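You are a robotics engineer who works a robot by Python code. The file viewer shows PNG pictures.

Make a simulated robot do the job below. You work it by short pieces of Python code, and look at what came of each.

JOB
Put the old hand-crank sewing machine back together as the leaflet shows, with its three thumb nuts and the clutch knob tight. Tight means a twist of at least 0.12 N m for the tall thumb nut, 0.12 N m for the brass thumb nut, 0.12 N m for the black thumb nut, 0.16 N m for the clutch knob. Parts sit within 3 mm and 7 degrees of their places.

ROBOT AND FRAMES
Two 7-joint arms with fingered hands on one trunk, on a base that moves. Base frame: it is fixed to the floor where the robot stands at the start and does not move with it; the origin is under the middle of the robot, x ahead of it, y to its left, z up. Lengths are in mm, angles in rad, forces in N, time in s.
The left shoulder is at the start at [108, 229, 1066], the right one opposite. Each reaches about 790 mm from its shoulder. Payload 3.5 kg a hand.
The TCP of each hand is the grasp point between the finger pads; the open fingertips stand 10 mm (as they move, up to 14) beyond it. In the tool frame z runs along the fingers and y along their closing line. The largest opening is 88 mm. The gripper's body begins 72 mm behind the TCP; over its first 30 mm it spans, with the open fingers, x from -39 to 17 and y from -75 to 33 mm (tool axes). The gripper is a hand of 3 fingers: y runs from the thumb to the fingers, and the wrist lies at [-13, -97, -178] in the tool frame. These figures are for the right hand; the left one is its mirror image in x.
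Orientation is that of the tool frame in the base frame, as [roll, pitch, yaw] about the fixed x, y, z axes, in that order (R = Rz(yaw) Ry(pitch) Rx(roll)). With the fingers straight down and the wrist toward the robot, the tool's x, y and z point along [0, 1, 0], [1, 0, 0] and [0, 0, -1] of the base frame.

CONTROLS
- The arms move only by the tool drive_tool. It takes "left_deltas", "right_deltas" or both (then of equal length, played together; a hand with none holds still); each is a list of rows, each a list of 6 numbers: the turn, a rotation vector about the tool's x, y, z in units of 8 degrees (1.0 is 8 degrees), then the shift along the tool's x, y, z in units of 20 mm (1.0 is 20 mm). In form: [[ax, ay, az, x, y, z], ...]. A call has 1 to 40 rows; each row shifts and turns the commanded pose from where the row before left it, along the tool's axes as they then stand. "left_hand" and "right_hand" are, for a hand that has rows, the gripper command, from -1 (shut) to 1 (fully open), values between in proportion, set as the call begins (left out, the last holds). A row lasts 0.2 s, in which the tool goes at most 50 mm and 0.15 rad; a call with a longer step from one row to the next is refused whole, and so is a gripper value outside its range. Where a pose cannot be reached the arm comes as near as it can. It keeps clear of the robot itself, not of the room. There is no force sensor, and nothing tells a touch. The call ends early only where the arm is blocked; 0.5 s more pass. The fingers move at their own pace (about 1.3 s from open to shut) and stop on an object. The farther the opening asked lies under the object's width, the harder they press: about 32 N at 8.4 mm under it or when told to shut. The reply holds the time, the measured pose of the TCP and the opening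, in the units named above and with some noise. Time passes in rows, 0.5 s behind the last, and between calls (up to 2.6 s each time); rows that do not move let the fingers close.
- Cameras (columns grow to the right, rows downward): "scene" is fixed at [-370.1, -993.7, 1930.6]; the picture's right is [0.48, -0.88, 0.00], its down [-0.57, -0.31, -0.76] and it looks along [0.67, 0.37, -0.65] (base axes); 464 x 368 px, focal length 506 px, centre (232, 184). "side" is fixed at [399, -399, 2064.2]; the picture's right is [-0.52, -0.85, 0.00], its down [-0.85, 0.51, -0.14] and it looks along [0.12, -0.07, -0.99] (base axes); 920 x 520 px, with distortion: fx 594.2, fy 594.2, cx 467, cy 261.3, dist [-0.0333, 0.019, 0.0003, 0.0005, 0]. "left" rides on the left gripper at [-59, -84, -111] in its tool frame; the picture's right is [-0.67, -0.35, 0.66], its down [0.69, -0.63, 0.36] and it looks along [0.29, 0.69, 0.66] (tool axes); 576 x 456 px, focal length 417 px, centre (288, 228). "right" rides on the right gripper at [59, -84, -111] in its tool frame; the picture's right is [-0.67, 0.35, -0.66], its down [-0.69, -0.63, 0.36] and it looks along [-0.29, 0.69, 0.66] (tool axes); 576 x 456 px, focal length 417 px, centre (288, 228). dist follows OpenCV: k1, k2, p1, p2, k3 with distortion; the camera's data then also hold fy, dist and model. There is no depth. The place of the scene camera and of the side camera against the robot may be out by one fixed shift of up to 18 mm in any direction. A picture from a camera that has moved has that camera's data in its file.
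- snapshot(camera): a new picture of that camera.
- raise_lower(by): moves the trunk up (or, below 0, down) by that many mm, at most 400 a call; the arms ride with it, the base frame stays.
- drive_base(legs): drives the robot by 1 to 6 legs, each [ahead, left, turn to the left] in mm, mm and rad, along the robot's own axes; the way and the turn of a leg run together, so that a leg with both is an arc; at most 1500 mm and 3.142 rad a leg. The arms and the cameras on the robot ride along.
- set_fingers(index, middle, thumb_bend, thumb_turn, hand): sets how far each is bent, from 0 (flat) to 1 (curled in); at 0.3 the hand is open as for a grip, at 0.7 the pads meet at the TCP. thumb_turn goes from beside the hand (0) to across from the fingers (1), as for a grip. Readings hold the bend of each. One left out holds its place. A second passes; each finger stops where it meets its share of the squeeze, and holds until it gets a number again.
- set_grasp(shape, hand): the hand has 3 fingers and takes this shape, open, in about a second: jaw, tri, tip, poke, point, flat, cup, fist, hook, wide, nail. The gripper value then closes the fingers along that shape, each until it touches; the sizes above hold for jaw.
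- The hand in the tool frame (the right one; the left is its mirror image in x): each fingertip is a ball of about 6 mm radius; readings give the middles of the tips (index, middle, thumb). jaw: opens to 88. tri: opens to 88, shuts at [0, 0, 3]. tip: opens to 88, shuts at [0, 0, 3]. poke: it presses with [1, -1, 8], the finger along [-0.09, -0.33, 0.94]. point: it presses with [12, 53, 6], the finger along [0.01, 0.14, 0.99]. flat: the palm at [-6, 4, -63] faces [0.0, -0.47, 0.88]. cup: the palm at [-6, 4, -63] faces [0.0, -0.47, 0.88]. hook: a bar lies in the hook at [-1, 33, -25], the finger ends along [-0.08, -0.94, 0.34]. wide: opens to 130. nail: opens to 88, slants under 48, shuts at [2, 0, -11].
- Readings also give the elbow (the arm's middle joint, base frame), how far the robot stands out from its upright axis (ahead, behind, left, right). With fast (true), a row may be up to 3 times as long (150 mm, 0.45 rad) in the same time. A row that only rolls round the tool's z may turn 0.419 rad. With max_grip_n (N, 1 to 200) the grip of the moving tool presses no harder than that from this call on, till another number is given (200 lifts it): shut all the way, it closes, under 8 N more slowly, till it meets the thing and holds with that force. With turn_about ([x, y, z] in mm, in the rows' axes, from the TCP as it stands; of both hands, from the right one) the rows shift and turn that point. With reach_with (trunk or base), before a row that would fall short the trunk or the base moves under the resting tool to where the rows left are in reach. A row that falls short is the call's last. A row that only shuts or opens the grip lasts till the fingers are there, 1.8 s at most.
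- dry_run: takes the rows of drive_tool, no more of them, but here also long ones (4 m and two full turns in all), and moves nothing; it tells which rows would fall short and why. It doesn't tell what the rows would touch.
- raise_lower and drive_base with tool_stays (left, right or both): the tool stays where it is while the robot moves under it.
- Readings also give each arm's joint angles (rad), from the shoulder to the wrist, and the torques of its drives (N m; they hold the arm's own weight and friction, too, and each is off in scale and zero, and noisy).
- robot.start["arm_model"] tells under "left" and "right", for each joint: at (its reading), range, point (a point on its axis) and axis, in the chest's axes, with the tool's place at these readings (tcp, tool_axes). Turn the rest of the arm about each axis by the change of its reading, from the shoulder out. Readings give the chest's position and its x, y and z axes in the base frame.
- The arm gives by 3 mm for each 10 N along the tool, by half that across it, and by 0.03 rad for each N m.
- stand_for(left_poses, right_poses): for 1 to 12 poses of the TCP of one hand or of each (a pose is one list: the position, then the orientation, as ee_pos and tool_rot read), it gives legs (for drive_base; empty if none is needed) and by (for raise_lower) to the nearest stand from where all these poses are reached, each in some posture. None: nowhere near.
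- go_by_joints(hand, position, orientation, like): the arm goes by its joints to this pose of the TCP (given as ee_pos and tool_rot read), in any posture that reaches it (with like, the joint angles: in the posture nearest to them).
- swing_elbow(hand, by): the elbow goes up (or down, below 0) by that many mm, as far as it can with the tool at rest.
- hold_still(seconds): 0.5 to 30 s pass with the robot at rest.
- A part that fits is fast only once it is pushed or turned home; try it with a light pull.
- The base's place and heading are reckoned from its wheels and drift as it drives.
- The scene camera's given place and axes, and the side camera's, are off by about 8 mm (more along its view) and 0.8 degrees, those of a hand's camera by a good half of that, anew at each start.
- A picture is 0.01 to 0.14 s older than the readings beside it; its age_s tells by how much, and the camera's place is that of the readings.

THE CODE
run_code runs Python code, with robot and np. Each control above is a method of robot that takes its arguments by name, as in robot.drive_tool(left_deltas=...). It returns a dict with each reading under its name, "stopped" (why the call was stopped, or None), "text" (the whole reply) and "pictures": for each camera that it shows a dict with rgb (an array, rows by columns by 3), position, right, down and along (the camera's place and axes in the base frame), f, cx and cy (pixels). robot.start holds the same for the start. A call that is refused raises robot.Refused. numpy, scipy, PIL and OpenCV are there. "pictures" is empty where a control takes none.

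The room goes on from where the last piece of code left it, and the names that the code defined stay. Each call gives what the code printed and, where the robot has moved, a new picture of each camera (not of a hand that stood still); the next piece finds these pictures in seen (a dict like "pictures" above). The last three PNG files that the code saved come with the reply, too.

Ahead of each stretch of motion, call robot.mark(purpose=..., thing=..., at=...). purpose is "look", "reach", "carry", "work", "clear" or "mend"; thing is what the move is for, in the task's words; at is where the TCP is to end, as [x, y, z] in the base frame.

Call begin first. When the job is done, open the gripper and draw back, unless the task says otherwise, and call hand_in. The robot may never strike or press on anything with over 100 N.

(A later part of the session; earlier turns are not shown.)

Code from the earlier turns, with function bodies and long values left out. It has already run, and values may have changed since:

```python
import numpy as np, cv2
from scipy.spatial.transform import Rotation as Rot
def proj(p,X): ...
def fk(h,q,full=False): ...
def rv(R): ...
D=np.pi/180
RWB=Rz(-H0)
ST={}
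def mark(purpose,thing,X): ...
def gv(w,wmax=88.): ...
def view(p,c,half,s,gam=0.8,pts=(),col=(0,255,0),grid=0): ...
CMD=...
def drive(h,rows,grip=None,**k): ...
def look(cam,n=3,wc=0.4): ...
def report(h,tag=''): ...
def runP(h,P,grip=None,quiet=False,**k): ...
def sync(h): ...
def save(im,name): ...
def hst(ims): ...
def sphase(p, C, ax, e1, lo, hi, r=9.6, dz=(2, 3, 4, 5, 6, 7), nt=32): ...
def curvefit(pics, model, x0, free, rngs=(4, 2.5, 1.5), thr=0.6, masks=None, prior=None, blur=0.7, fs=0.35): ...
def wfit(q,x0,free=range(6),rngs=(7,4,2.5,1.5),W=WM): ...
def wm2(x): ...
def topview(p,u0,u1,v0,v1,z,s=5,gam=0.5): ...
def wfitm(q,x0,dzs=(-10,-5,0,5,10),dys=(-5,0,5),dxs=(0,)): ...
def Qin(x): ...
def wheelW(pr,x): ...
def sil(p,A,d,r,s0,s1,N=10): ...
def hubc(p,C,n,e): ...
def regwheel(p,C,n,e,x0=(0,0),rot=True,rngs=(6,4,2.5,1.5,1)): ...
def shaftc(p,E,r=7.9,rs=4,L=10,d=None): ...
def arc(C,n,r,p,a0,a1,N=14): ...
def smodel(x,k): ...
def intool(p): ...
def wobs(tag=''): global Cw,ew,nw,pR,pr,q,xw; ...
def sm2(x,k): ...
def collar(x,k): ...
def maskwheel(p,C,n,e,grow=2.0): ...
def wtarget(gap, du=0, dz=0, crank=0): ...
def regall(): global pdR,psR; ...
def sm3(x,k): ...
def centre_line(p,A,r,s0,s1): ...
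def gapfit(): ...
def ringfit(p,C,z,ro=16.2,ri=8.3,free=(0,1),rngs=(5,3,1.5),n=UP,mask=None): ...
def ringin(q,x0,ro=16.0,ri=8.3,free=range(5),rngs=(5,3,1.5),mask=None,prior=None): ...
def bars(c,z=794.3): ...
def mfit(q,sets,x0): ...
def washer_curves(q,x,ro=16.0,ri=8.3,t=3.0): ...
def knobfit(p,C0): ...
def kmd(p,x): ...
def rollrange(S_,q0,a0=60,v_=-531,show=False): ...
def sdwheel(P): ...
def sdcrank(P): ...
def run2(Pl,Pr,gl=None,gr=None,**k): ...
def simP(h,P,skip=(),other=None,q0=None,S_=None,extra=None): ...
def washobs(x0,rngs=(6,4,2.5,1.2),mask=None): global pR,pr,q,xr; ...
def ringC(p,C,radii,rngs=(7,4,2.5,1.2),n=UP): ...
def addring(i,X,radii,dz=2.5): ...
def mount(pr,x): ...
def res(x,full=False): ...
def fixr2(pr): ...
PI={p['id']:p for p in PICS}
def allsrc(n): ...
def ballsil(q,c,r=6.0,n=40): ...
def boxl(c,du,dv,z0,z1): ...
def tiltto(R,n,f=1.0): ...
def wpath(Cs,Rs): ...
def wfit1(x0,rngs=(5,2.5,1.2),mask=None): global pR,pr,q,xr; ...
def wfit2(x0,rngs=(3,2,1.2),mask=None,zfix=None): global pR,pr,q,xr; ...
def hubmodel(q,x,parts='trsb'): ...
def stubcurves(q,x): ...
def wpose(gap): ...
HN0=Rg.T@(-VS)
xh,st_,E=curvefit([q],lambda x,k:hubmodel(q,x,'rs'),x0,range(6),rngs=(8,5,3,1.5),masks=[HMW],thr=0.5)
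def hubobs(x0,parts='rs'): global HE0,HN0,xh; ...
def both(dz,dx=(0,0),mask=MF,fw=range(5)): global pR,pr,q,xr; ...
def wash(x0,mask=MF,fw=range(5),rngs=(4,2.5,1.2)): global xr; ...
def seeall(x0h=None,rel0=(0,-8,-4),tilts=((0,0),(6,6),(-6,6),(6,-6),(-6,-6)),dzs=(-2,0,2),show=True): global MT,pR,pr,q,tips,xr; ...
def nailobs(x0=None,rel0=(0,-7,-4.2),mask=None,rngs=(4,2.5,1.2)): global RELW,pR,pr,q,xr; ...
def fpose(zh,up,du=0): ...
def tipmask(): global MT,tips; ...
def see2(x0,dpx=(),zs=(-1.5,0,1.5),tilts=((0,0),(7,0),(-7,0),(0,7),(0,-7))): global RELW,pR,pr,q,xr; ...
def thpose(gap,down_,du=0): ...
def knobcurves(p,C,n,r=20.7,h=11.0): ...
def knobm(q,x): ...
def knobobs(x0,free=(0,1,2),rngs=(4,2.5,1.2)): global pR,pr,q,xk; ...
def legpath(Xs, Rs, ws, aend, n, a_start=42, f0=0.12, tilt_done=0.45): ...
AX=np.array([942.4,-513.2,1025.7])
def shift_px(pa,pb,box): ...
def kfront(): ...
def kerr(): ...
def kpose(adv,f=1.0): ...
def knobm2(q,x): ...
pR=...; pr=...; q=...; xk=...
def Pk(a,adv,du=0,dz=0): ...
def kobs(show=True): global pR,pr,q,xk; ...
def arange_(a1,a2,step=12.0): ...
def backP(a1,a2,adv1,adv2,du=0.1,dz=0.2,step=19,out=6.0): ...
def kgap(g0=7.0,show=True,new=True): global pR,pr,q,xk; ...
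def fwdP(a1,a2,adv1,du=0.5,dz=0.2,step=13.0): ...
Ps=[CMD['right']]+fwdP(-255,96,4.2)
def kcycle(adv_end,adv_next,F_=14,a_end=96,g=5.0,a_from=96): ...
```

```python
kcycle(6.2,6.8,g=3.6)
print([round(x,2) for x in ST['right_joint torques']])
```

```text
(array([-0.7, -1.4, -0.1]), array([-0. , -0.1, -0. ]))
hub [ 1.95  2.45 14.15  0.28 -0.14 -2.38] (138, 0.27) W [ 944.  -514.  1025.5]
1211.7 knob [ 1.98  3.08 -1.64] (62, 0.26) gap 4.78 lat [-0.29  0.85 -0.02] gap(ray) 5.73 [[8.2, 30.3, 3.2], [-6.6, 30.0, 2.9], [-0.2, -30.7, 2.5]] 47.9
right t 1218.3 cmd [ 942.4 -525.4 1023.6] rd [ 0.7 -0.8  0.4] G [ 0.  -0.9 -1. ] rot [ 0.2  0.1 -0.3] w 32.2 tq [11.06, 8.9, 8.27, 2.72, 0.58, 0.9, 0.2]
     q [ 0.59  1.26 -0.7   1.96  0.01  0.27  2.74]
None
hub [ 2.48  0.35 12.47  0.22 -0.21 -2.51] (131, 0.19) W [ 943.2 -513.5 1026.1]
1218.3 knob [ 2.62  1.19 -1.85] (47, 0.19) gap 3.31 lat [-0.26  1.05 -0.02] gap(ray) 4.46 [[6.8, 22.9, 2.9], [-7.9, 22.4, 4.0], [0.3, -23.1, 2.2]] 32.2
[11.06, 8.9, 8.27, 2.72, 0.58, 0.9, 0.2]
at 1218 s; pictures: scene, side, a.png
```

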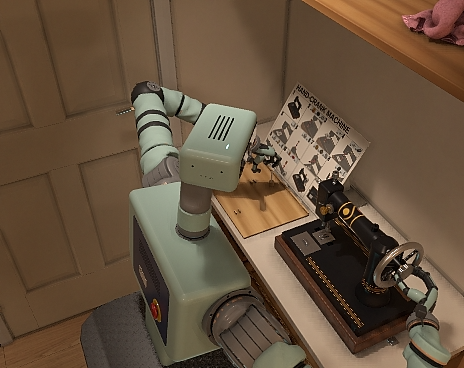

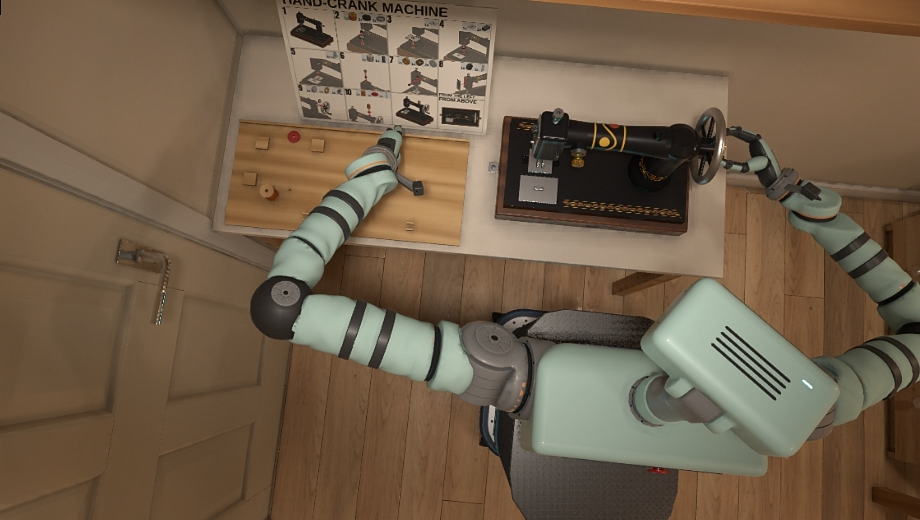

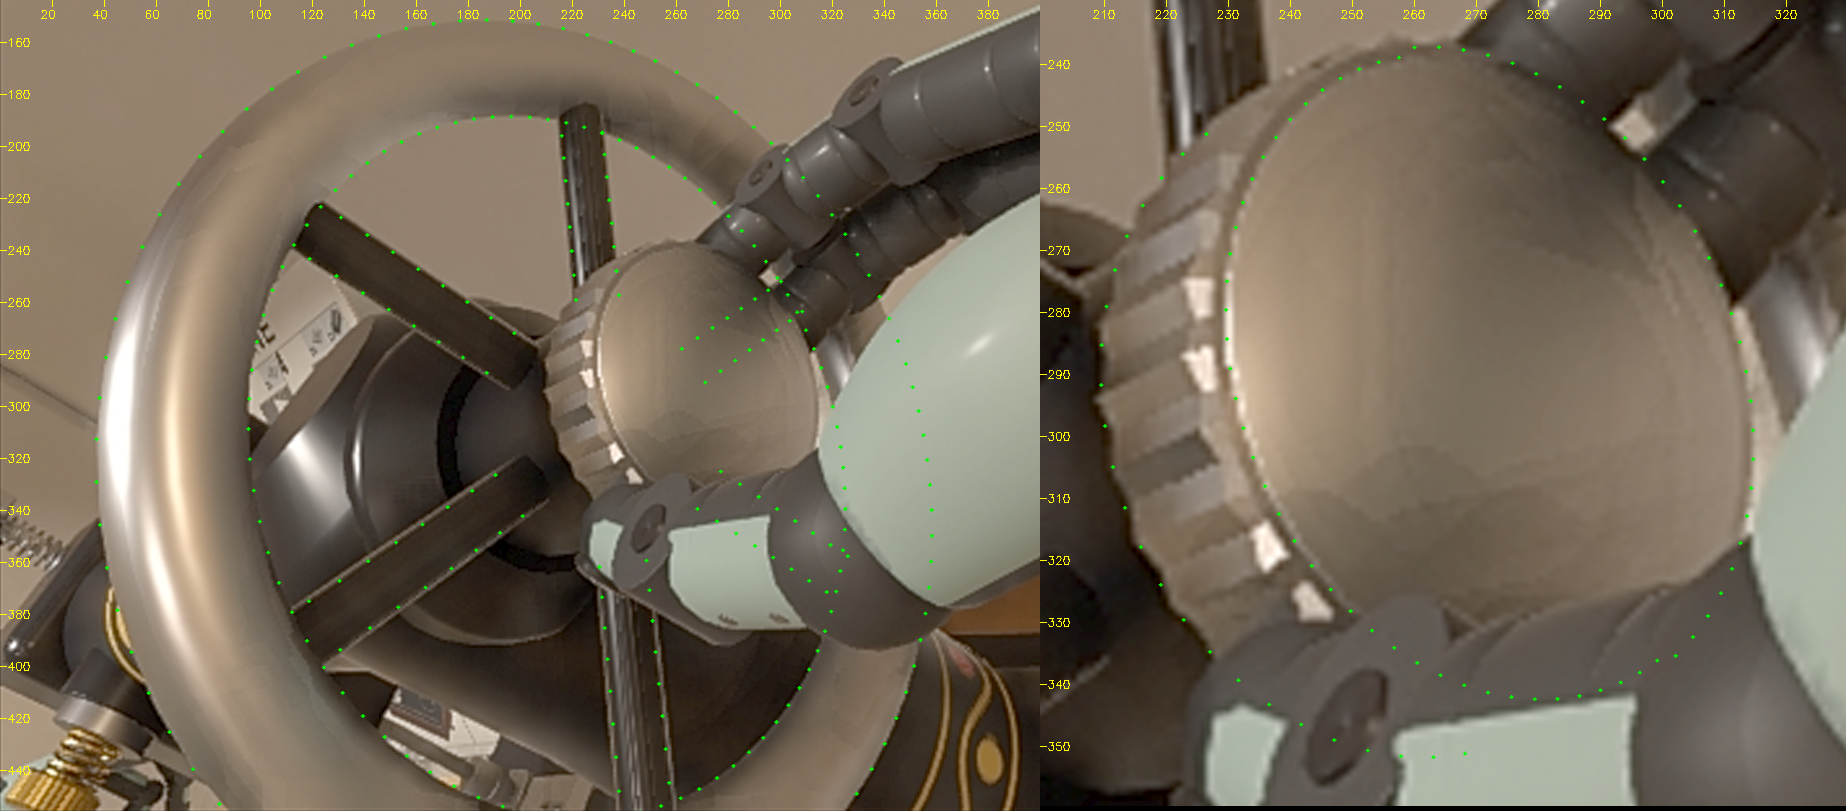

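```python
def kph():
    nH=Rot.from_rotvec(xh[3:]*D).as_matrix()@HN0; ax=-nH; e1=np.array([1.,-1,0]); e1-=ax*(e1@ax); e1/=np.linalg.norm(e1)
    cam=np.array(q['position'])-xk[:3]; a_c=np.arctan2(cam@np.cross(ax,e1),cam@e1)/D
    return sphase(q,xk[:3],ax,e1,a_c-15,a_c+55,r=20.5,dz=(3,4,5,6,7,8,9)),round(a_c,1)
print(kph())
Pb=[CMD['right']]+backP(96,-255,7.9,8.0,du=0.7,step=20,out=4.0)
mark('work','clutch knob',Pb[-1][0])
r=runP('right',Pb,grip=gv(48),fast=True,quiet=True); print(r['stopped'],sync('right')); kgap(3.3,show=False); print(kph()); S_open=dict(ST); print(ST['right_joint torques'])
Ps=[CMD['right']]+fwdP(-255,-170.6,8.1,du=0.6,step=11)
mark('work','clutch knob',Ps[-1][0])
r=runP('right',Ps,grip=-1,fast=True,max_grip_n=14); kgap(3.0); print(kph())
```

```text
((6.3, 1.2), np.float64(-14.2))
None (array([ 0.8, -0.4, -0.1]), array([-0. , -0.1, -0. ]))
hub [ 1.66  0.64 12.07  0.24 -0.04 -2.38] (130, 0.27) W [ 943.4 -513.6 1025.2]
1223.7 knob [ 1.63  1.36 -2.13] (58, 0.24) gap 3.18 lat [-0.3   0.96 -0.02] gap(ray) 4.25 [[7.1, 29.4, 2.2], [-7.0, 29.4, 2.9], [0.2, -31.6, 2.1]] 47.5
((7.0, 3.7), np.float64(-13.2))
[8.2, 5.96, 3.55, 3.65, 0.32, -0.18, 0.03]
right t 1227.0 cmd [ 941.3 -524.9 1025.4] rd [-1.1 -1.   0.5] G [0.2 0.4 0.8] rot [-0.1 -0.1 -0.1] w 32.9 tq [11.49, 7.94, 5.87, 3.04, 0.73, 0.12, -0.06]
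     q [ 0.78  0.93 -0.3   1.66 -1.76  1.8  -1.38]
hub [ 2.88  0.1  11.34  0.31  0.16 -2.78] (131, 0.27) W [ 944.2 -513.8 1025.4]
1227.0 knob [ 4.56 -2.33 -5.86] (37, 0.24) gap 6.27 lat [ 1.33 -2.18  0.06] gap(ray) 3.45 [[7.3, 23.5, 3.6], [-7.8, 22.7, 3.1], [-0.4, -22.9, 2.1]] 32.9
((10.8, 2.6), np.float64(-13.7))
at 1227 s; pictures: scene, right, side, a.png
```

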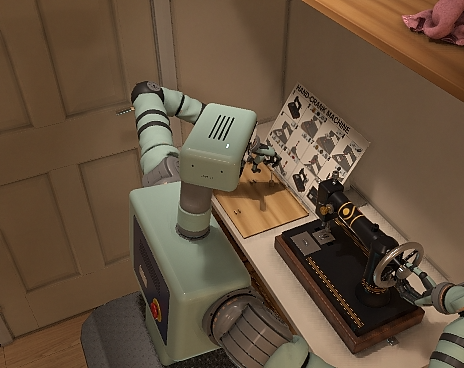

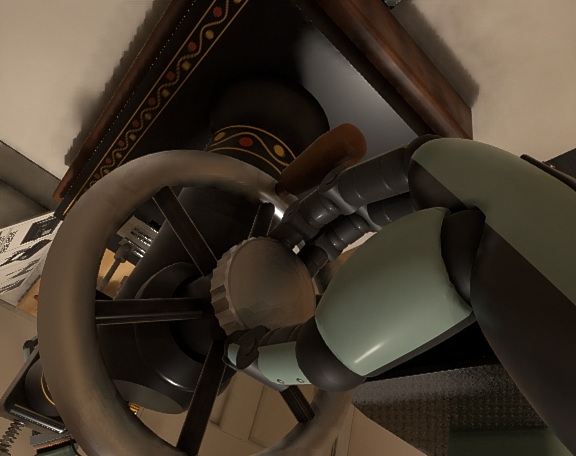

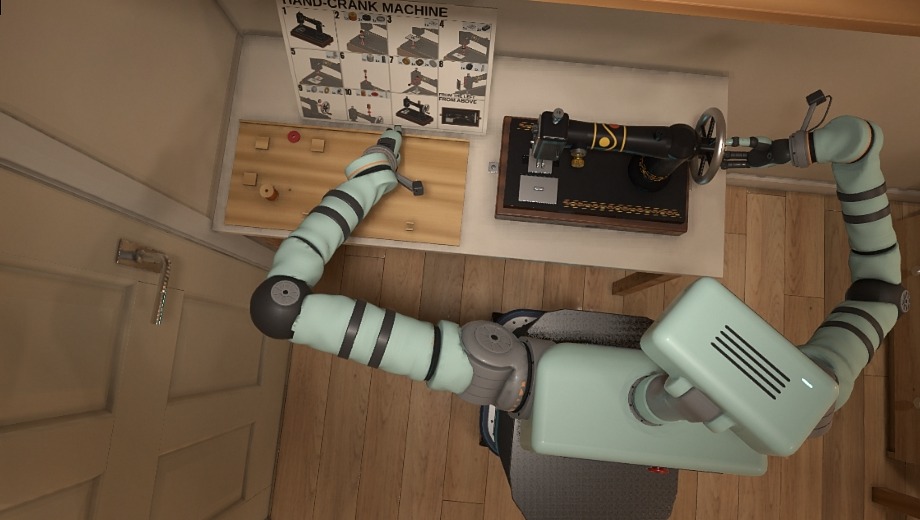

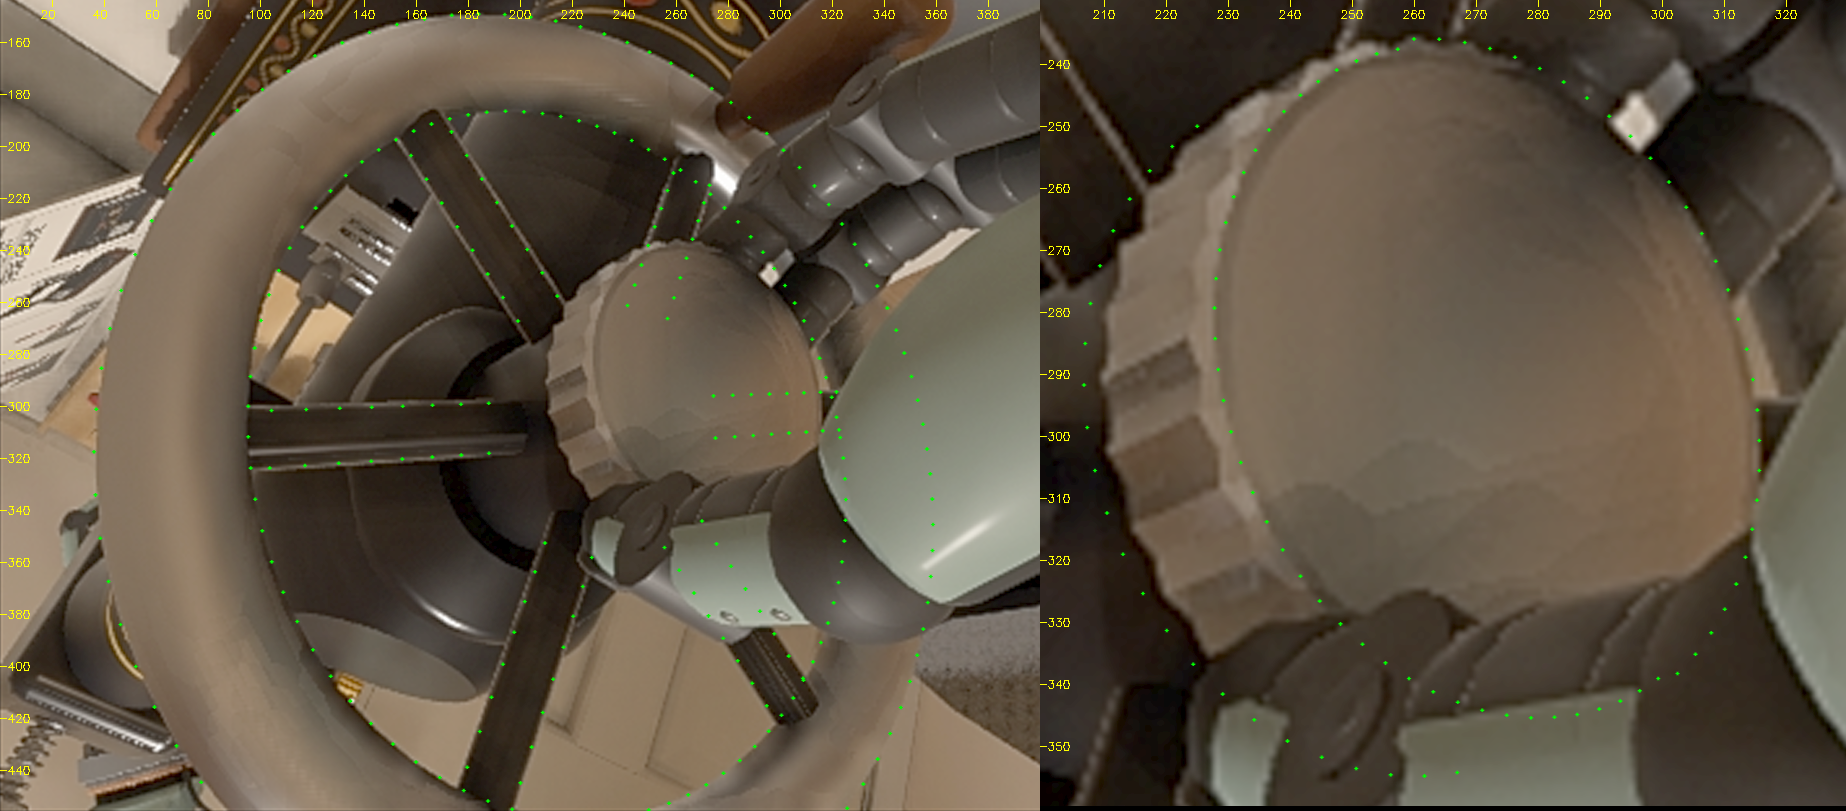

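```python
KP=[(-170.6,q,dict(ST))]
Ps=fwdP(-170.6,-86.2,8.35,du=0.6,step=11)
mark('work','clutch knob',Ps[-1][0])
r=runP('right',Ps,fast=True); kgap(3.0,show=False); print(kph()); KP.append((-86.2,q,dict(ST)))
save(hst([view(k[1],(245,295),(50,60),7,gam=0.5) for k in KP]),'a.png')
```

```text
right t 1229.2 cmd [ 943.  -524.7 1026.6] rd [-0.4 -0.1 -0.2] G [-0.2 -0.8  1.6] rot [-0.1 -0.3 -0. ] w 31.0 tq [13.93, 6.54, 4.62, 2.72, 1.08, 1.05, 0.16]
     q [ 1.04  0.76 -0.61  1.01 -1.51  2.53 -0.89]
hub [ 2.88 -1.22 11.5   0.4  -0.09 -2.31] (118, 0.23) W [ 944.2 -513.6 1023.8]
1229.2 knob [ 3.09 -1.01 -2.36] (36, 0.2) gap 2.85 lat [-0.13  0.41 -0.01] gap(ray) 3.32 [[8.0, 21.9, 4.4], [-7.8, 22.7, 3.1], [-2.5, -23.2, 1.5]] 31.0
((10.5, 6.7), np.float64(-13.6))
at 1229 s; pictures: scene, right, side, a.png
```

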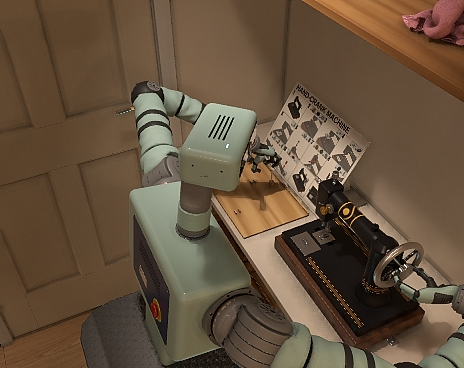

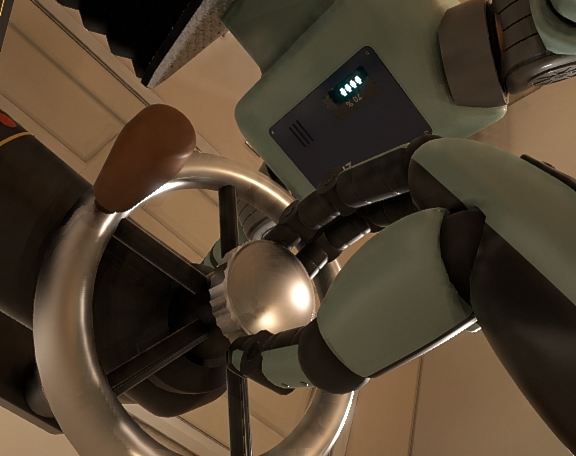

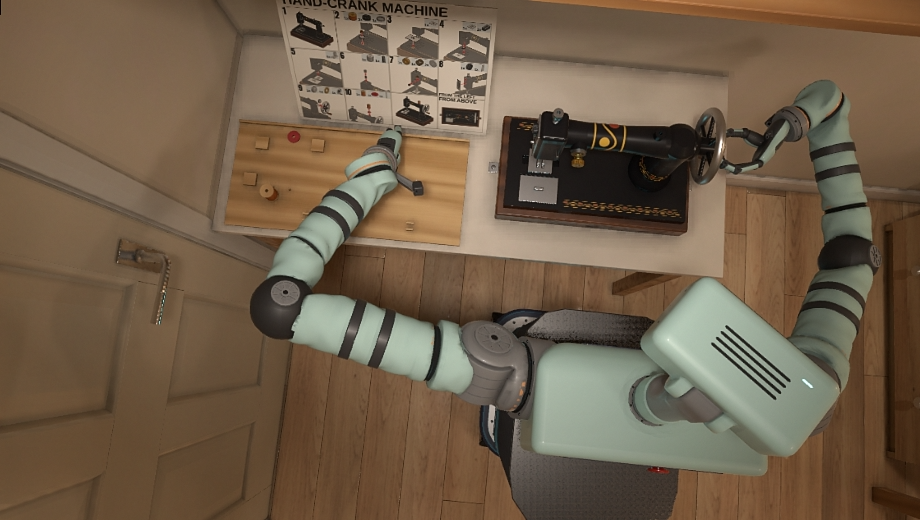

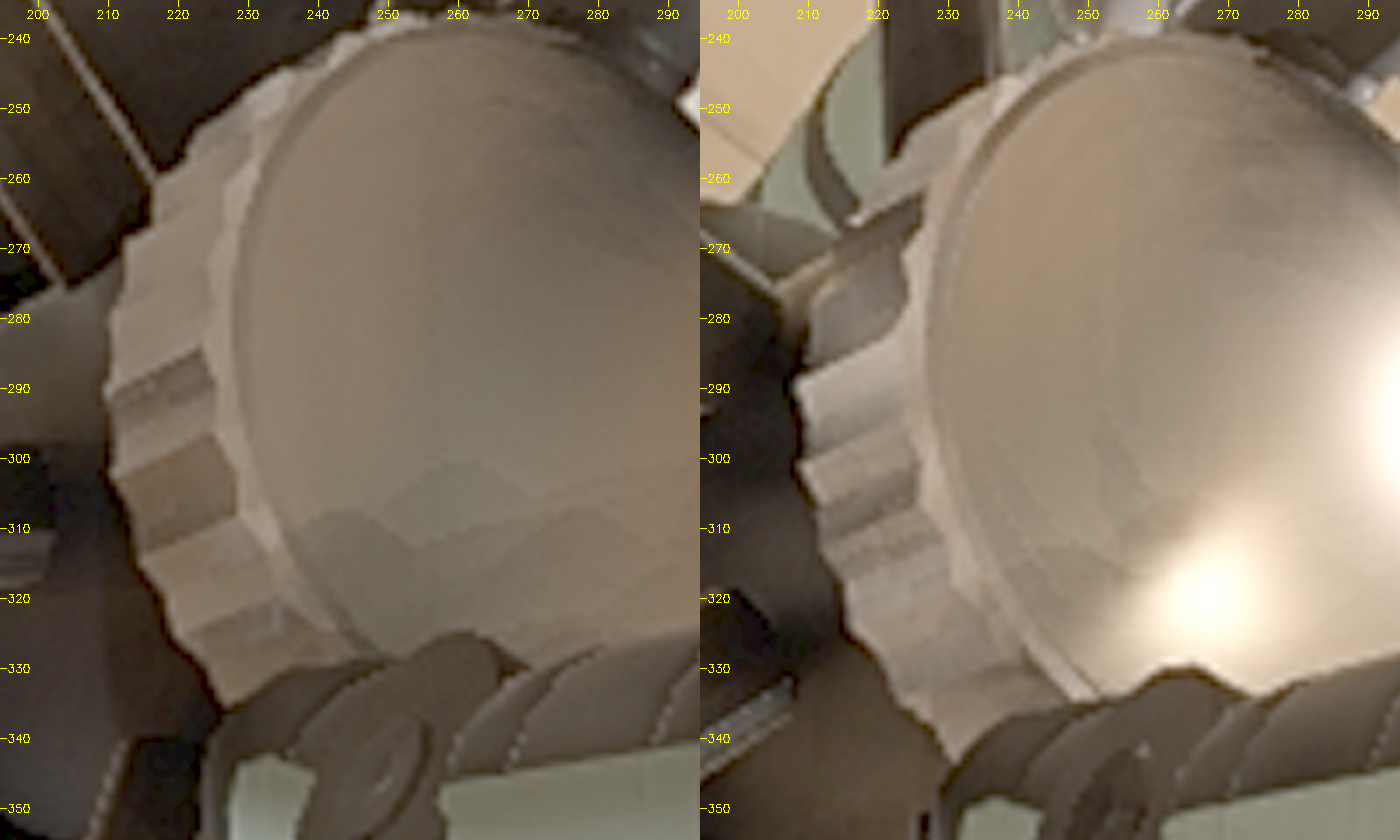

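```python
Ps=fwdP(-86.2,-48.7,8.5,du=0.8,dz=-0.3,step=8)
mark('work','clutch knob',Ps[-1][0])
r=runP('right',Ps,fast=True,max_grip_n=16); kgap(3.0,show=False); print(kph()); KP.append((-48.7,q,dict(ST)))
save(hst([view(k[1],(245,295),(45,60),7,gam=0.5) for k in KP]),'a.png')
```

```text
right t 1230.9 cmd [ 944.1 -524.7 1025.7] rd [-0.6  0.5  1.8] G [0.9 0.2 2.1] rot [ 0.2 -0.4  0.2] w 30.2 tq [11.69, 6.61, 2.4, 2.52, -0.07, 0.63, 0.43]
     q [ 0.92  0.64 -0.46  0.95 -1.24  2.41 -0.17]
hub [ 3.34 -1.36 11.61  0.33 -0.05 -2.5 ] (111, 0.27) W [ 943.1 -512.9 1023.1]
1230.9 knob [ 2.53 -1.09 -1.91] (37, 0.25) gap 2.49 lat [-1.11  0.44 -0.03] gap(ray) 3.56 [[6.1, 21.4, 2.8], [-7.3, 20.8, 2.7], [-3.7, -22.9, 2.2]] 30.2
((4.1, 1.6), np.float64(-13.3))
at 1231 s; pictures: scene, right, side, a.png
```

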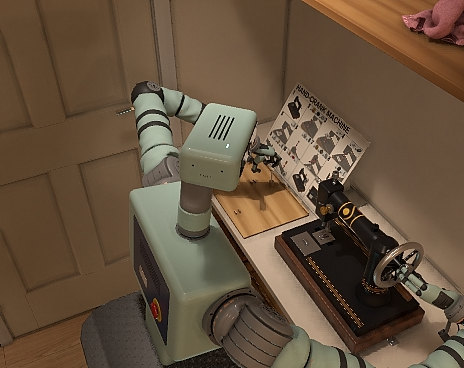

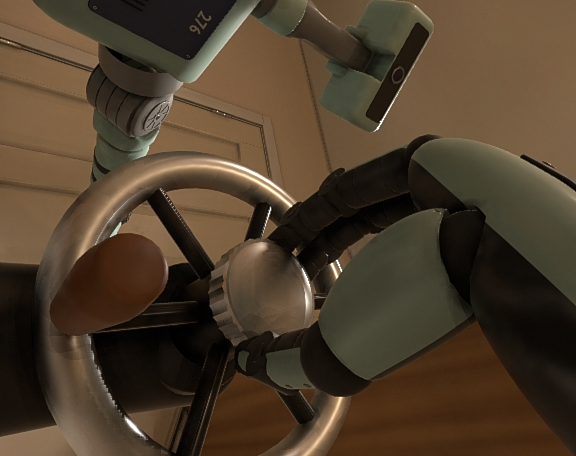

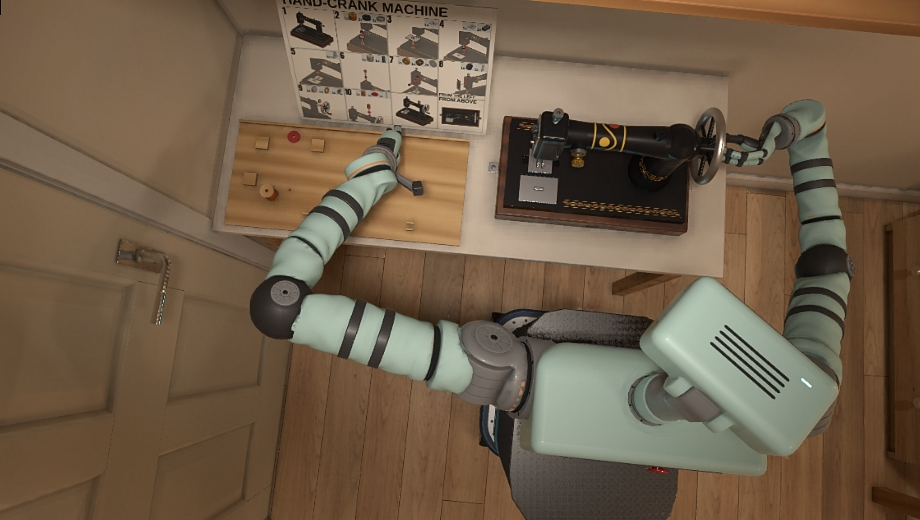

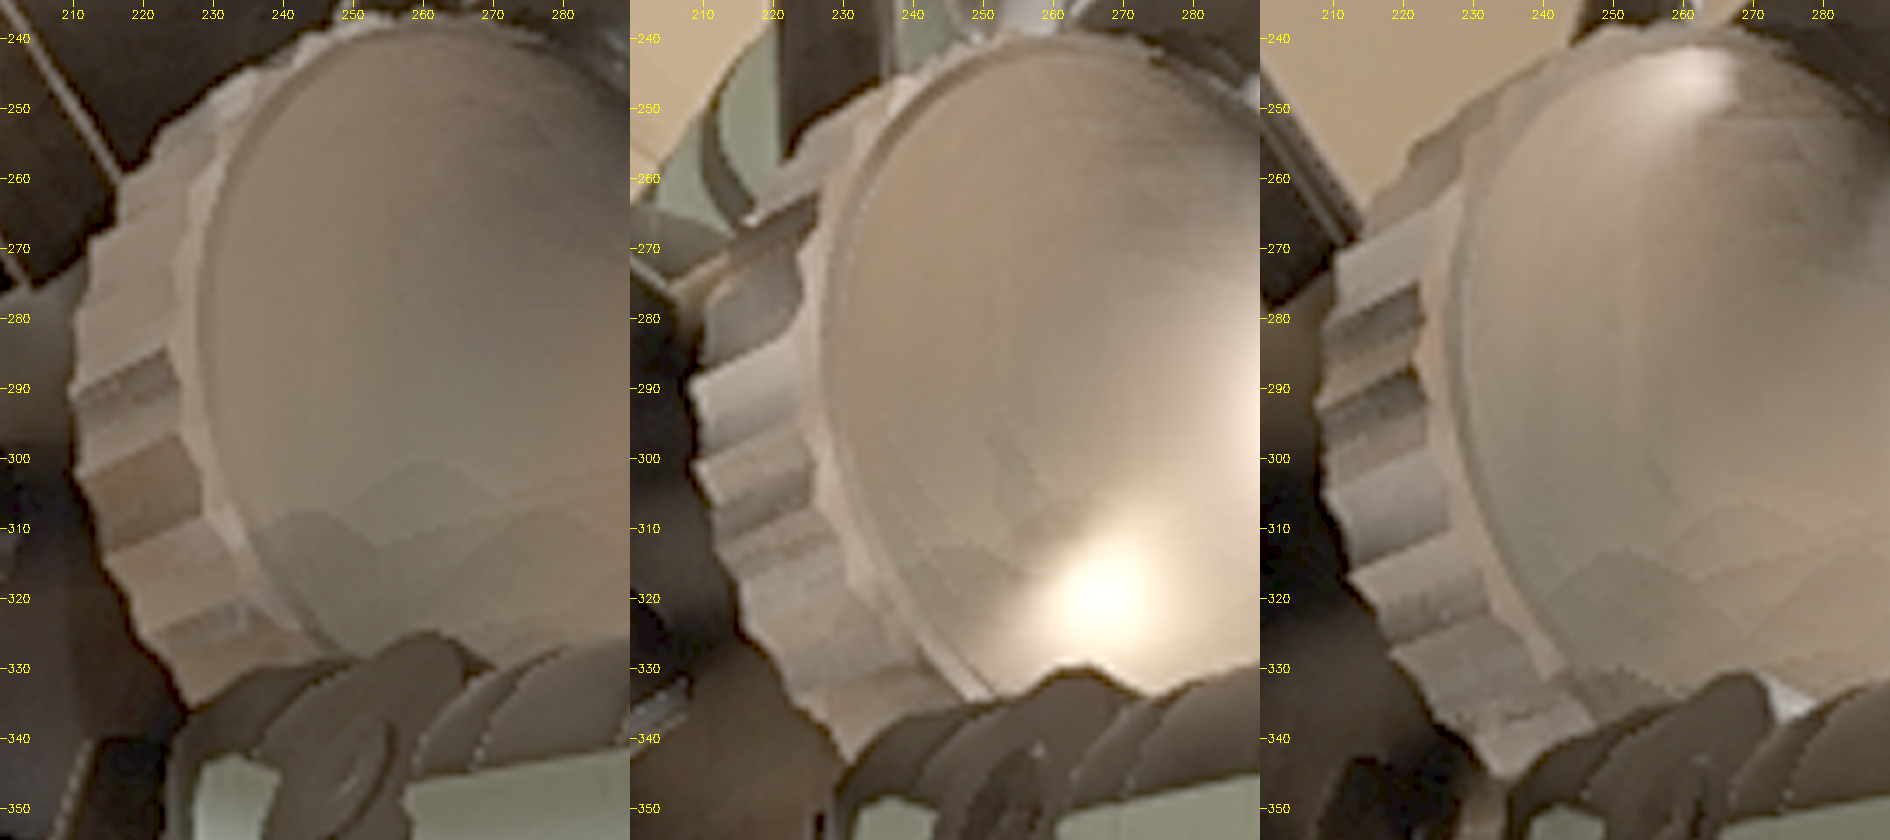

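```python
Ps=[CMD['right']]+fwdP(-48.7,-31.8,8.5,du=0.8,dz=-0.6,step=5)
mark('work','clutch knob',Ps[-1][0])
r=runP('right',Ps,grip=-1,fast=True,max_grip_n=25); kgap(3.0,show=False); KP.append((-31.8,q,dict(ST))); S_t=dict(ST)
def flph(q,xc,nt=32):
    # flute phase in the room from the scalloped outline of the front rim
    g=np.sqrt(q['rgb'].astype(np.float32).mean(2)); ax=np.array([0,0,1.]); th=np.arange(-100,-15,0.75); out=[]
    for t_ in th:
        rr=np.linspace(19.0,23.0,41); Pp=xc+ax*11+rr[:,None]*np.array([np.cos(t_*D),np.sin(t_*D),0]); u=proj(q,Pp).astype(np.float32)
        s_=cv2.remap(g,u[:,0][None],u[:,1][None],cv2.INTER_CUBIC)[0]; d_=np.maximum(-np.gradient(s_),0)**3; out.append((d_*rr).sum()/d_.sum())
    out=np.array(out); w=np.hanning(len(th)); vv=out-np.polyval(np.polyfit(th,out,2),th)
    return [(n_,round(float((-np.angle((w*vv*np.exp(-1j*n_*th*D)).sum())/D/n_)%(360/n_)),1),round(float(abs((w*vv*np.exp(-1j*n_*th*D)).sum())/w.sum()),3)) for n_ in nt]
for k,xc in zip(KP,[(2.9,0.3,-2.4),(3.09,-1.01,-2.36),(3.0,-1.1,-2.1),xk[:3]]): print(k[0],flph(k[1],np.array(xc),(28,30,32,36)))
save(hst([view(k[1],(245,295),(45,60),7,gam=0.5) for k in KP[1:]]),'a.png')
```

```text
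right t 1232.5 cmd [ 944.3 -524.7 1025. ] rd [ 2.2 -0.7  4.4] G [ 3.8 -0.6  3.7] rot [ 0.2 -0.6  0.2] w 25.6 tq [6.21, 5.62, -0.29, 3.56, -1.27, 1.41, 0.92]
     q [ 0.84  0.62 -0.38  1.01 -1.05  2.19  0.25]
hub [ 5.39  0.52 14.12 -0.45 -1.64 -2.93] (87, 0.39) W [ 941.3 -511.1 1024.7]
1232.5 knob [ 5.01  0.89 -0.38] (48, 0.36) gap 3.44 lat [-1.12  0.75 -0.08] gap(ray) 4.87 [[5.9, 21.9, 3.3], [-7.8, 18.2, 1.6], [-5.6, -20.5, 2.0]] 25.6
-170.6 [(28, 5.0, 0.086), (30, 1.3, 0.101), (32, 9.1, 0.106), (36, 0.9, 0.052)]
-86.2 [(28, 9.3, 0.104), (30, 4.8, 0.132), (32, 1.0, 0.127), (36, 4.6, 0.047)]
-48.7 [(28, 5.4, 0.106), (30, 1.4, 0.115), (32, 9.0, 0.089), (36, 0.3, 0.027)]
-31.8 [(28, 12.7, 0.095), (30, 7.9, 0.124), (32, 3.7, 0.125), (36, 6.6, 0.041)]
at 1233 s; pictures: scene, right, side, a.png
```

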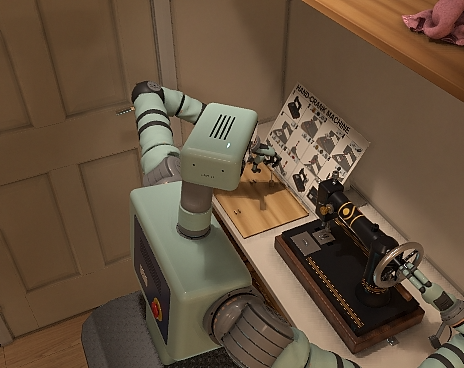

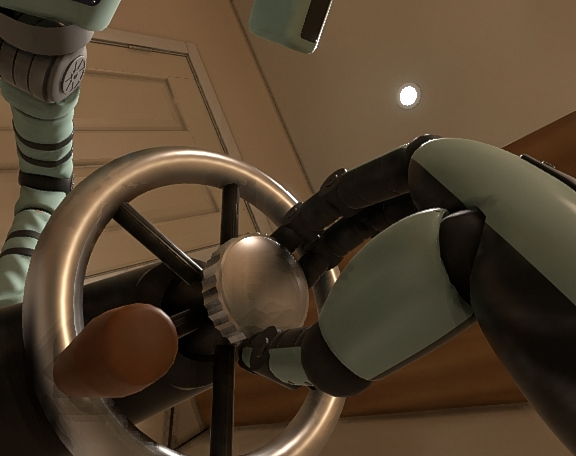

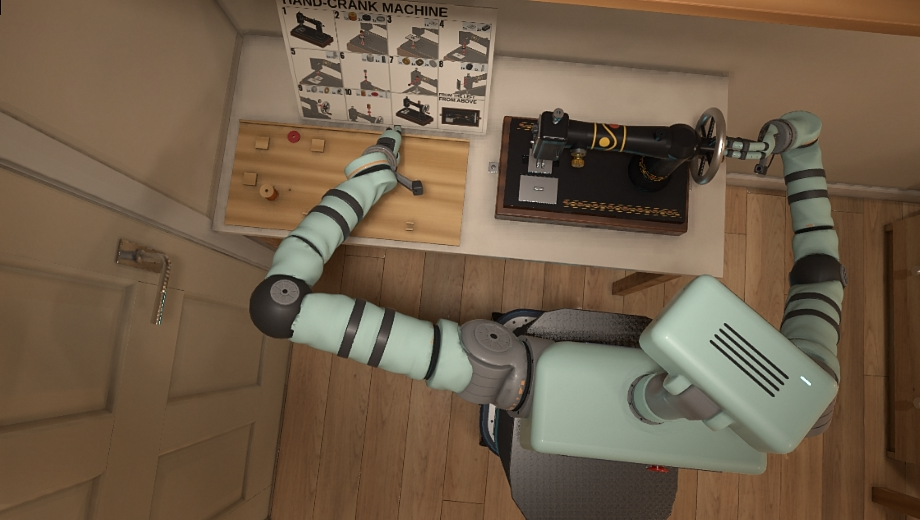

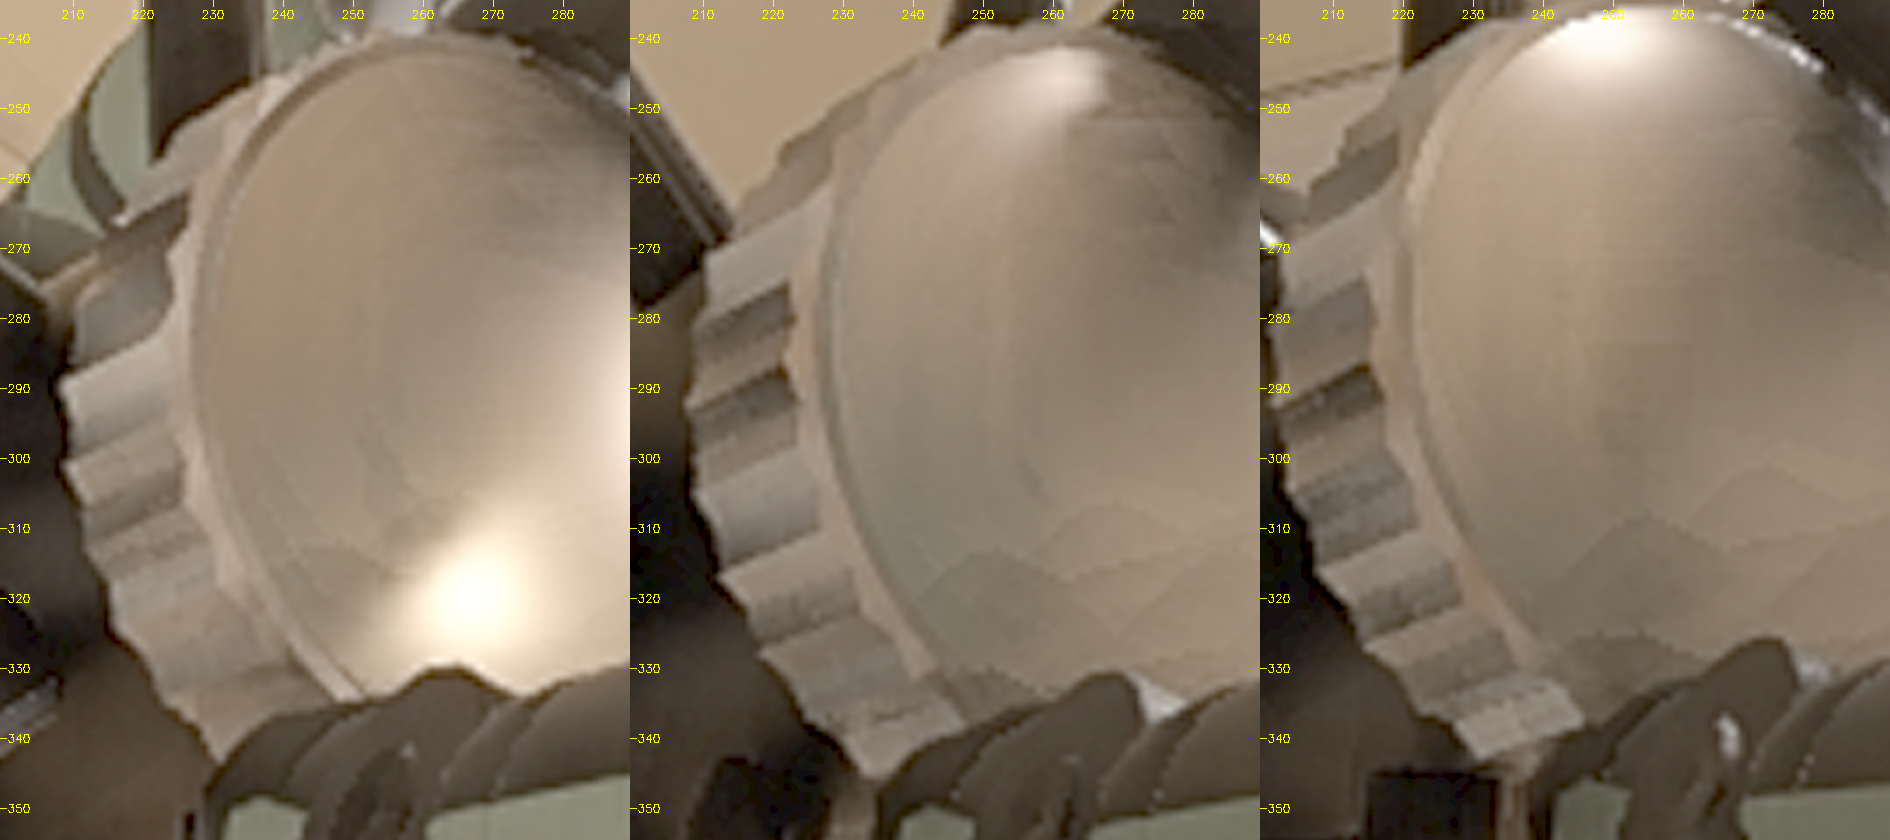

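```python
mark('clear','clutch knob',CMD['right'][0])
r=drive('right',[[0]*6],gv(52),max_grip_n=25); report('right'); print(sync('right'))
def dwrench(h,s0,s=None):
    s=s or ST;r=np.array(s[h+'_joint torques'])-np.array(s0[h+'_joint torques']);X,R,P,A=fk(h,np.array(s[h+'_joint angles']),True);Rc=RWB@np.array(s['chest axes']).T
    J=np.c_[np.cross(A,(X-P)/1000),A];w=1/np.array([.4,.4,.3,.3,.08,.08,.04]);x=np.linalg.lstsq(J*w[:,None],r*w,rcond=None)[0];return (Rc@x[:3]).round(1),(Rc@x[3:]).round(2)
print('wrench that the arm exerted',dwrench('right',ST,S_t))
kgap(3.0)
```

```text
right t 1234.0 cmd [ 944.3 -524.7 1025. ] rd [ 0.5 -1.1  1.1] G [ 0.8 -1.2  2. ] rot [-0.1  0.1  0.2] w 53.2 tq [12.47, 6.38, 3.54, 4.02, 0.51, 0.31, 0.06]
(array([-0.9, -1. ,  0.4]), array([-0. ,  0.1,  0. ]))
wrench that the arm exerted (array([ -8.9,  -2.8, -11.6]), array([0.26, 0.22, 0.81]))
hub [ 1.84 -0.36 12.83  0.12 -0.26 -2.83] (119, 0.26) W [ 942.9 -513.  1024.4]
1234.0 knob [ 1.44 -0.78 -2.06] (61, 0.31) gap 3.87 lat [-0.83 -0.14 -0.02] gap(ray) 4.24 [[7.1, 31.9, 3.9], [-7.3, 32.0, 2.3], [0.0, -32.5, 2.6]] 53.2
at 1234 s; pictures: scene, right, side, a.png
```

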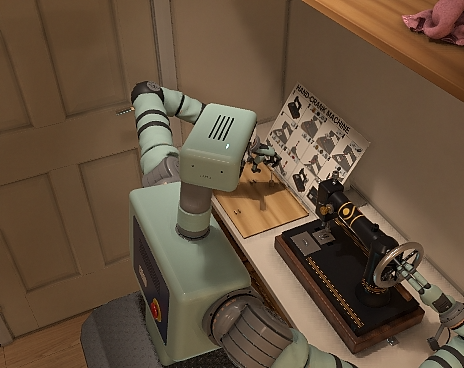

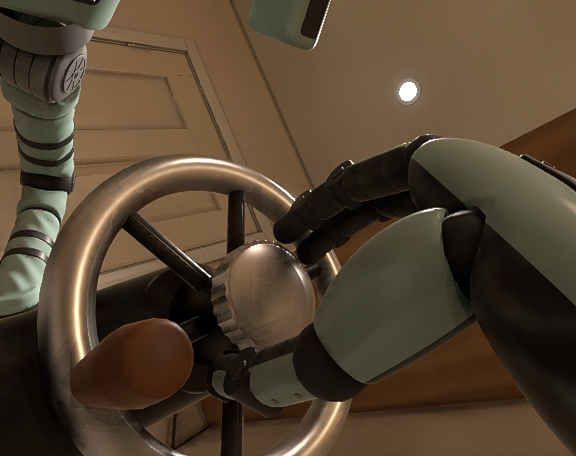

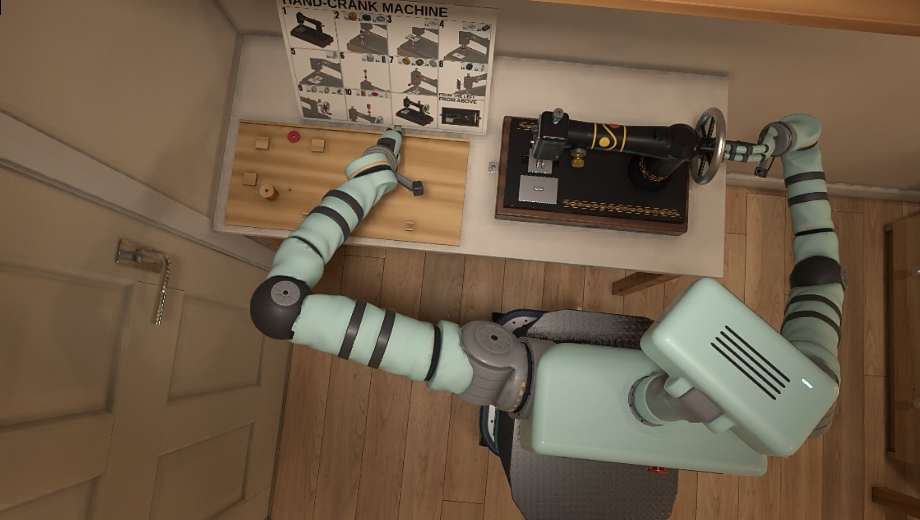

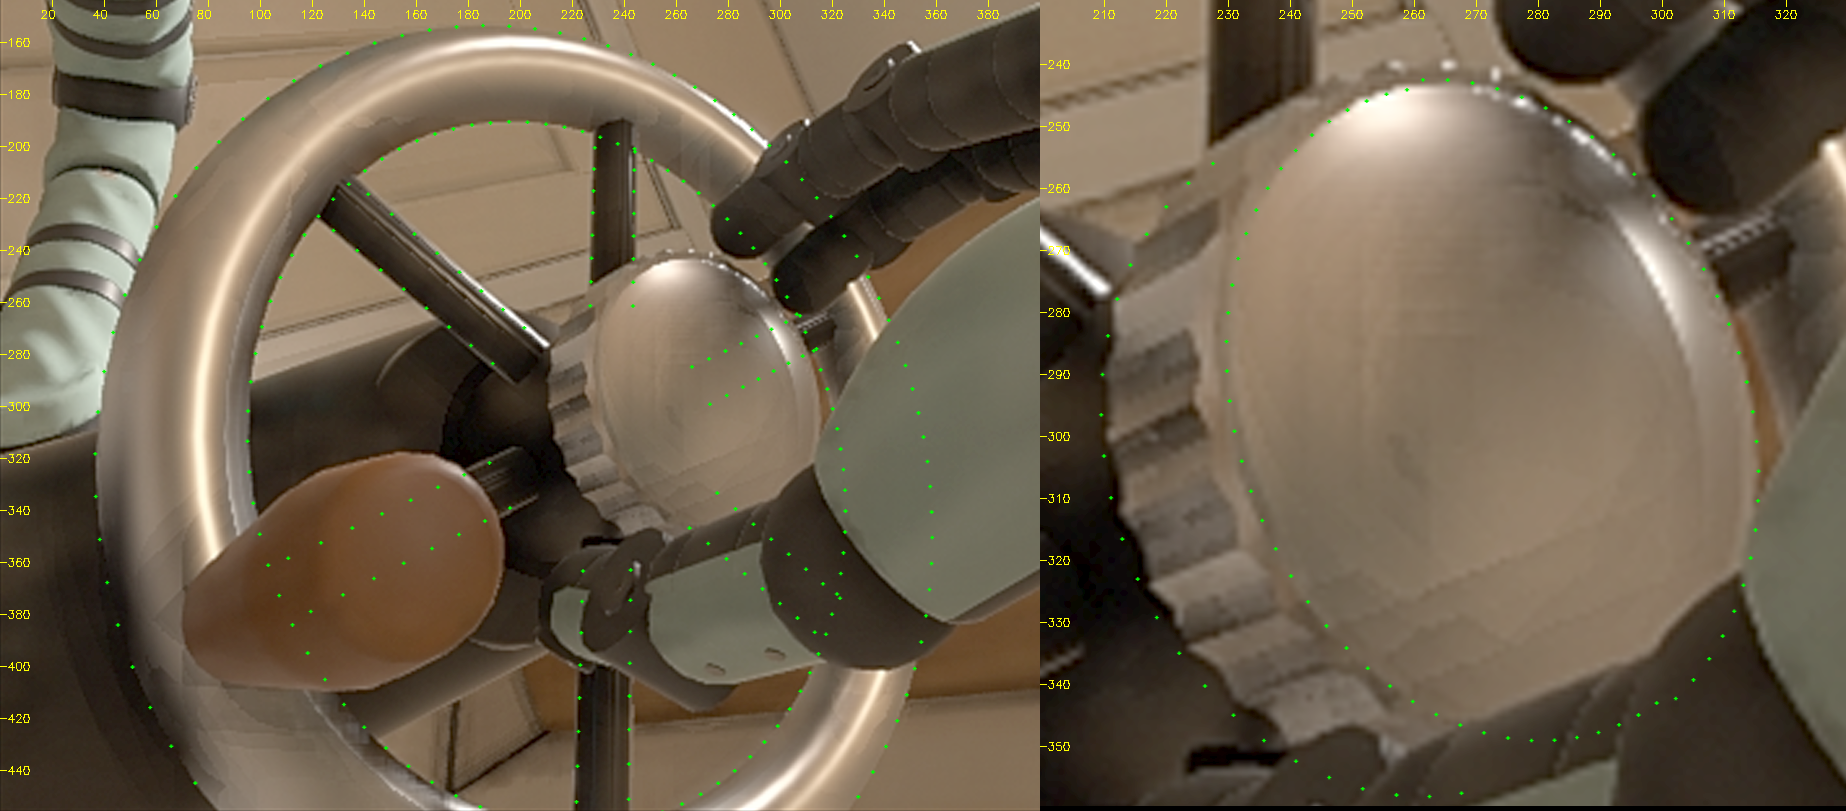

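```python
ps=look('side');pc=look('scene')
Bg=np.array([942,-402,1066.])
print(proj(ps,Bg),proj(pc,Bg))
save(hst([view(ps,proj(ps,Bg).ravel(),(30,30),14,gam=0.5,pts=[Bg[None]]),view(pc,proj(pc,Bg).ravel(),(30,30),14,gam=0.5,pts=[Bg[None]])]),'a.png')
print([k for k in PI][-60:] if isinstance(PI,dict) else (type(PI),len(PI)))
import glob,os
print(sorted(glob.glob('*.png'))[:80])
```

```text
[662.06 141.24] [372.16 231.55]
[590, 591, 592, 593, 594, 595, 596, 597, 598, 599, 600, 601, 602, 603, 604, 605, 606, 607, 608, 609, 610, 611, 612, 613, 614, 615, 616, 617, 618, 619, 620, 621, 622, 623, 624, 625, 626, 627, 628, 629, 630, 631, 632, 633, 634, 635, 636, 637, 638, 639, 640, 641, 642, 643, 644, 645, 646, 647, 648, 649]
['a.png', 'b.png', 'c.png']
at 1234 s; pictures: a.png
```

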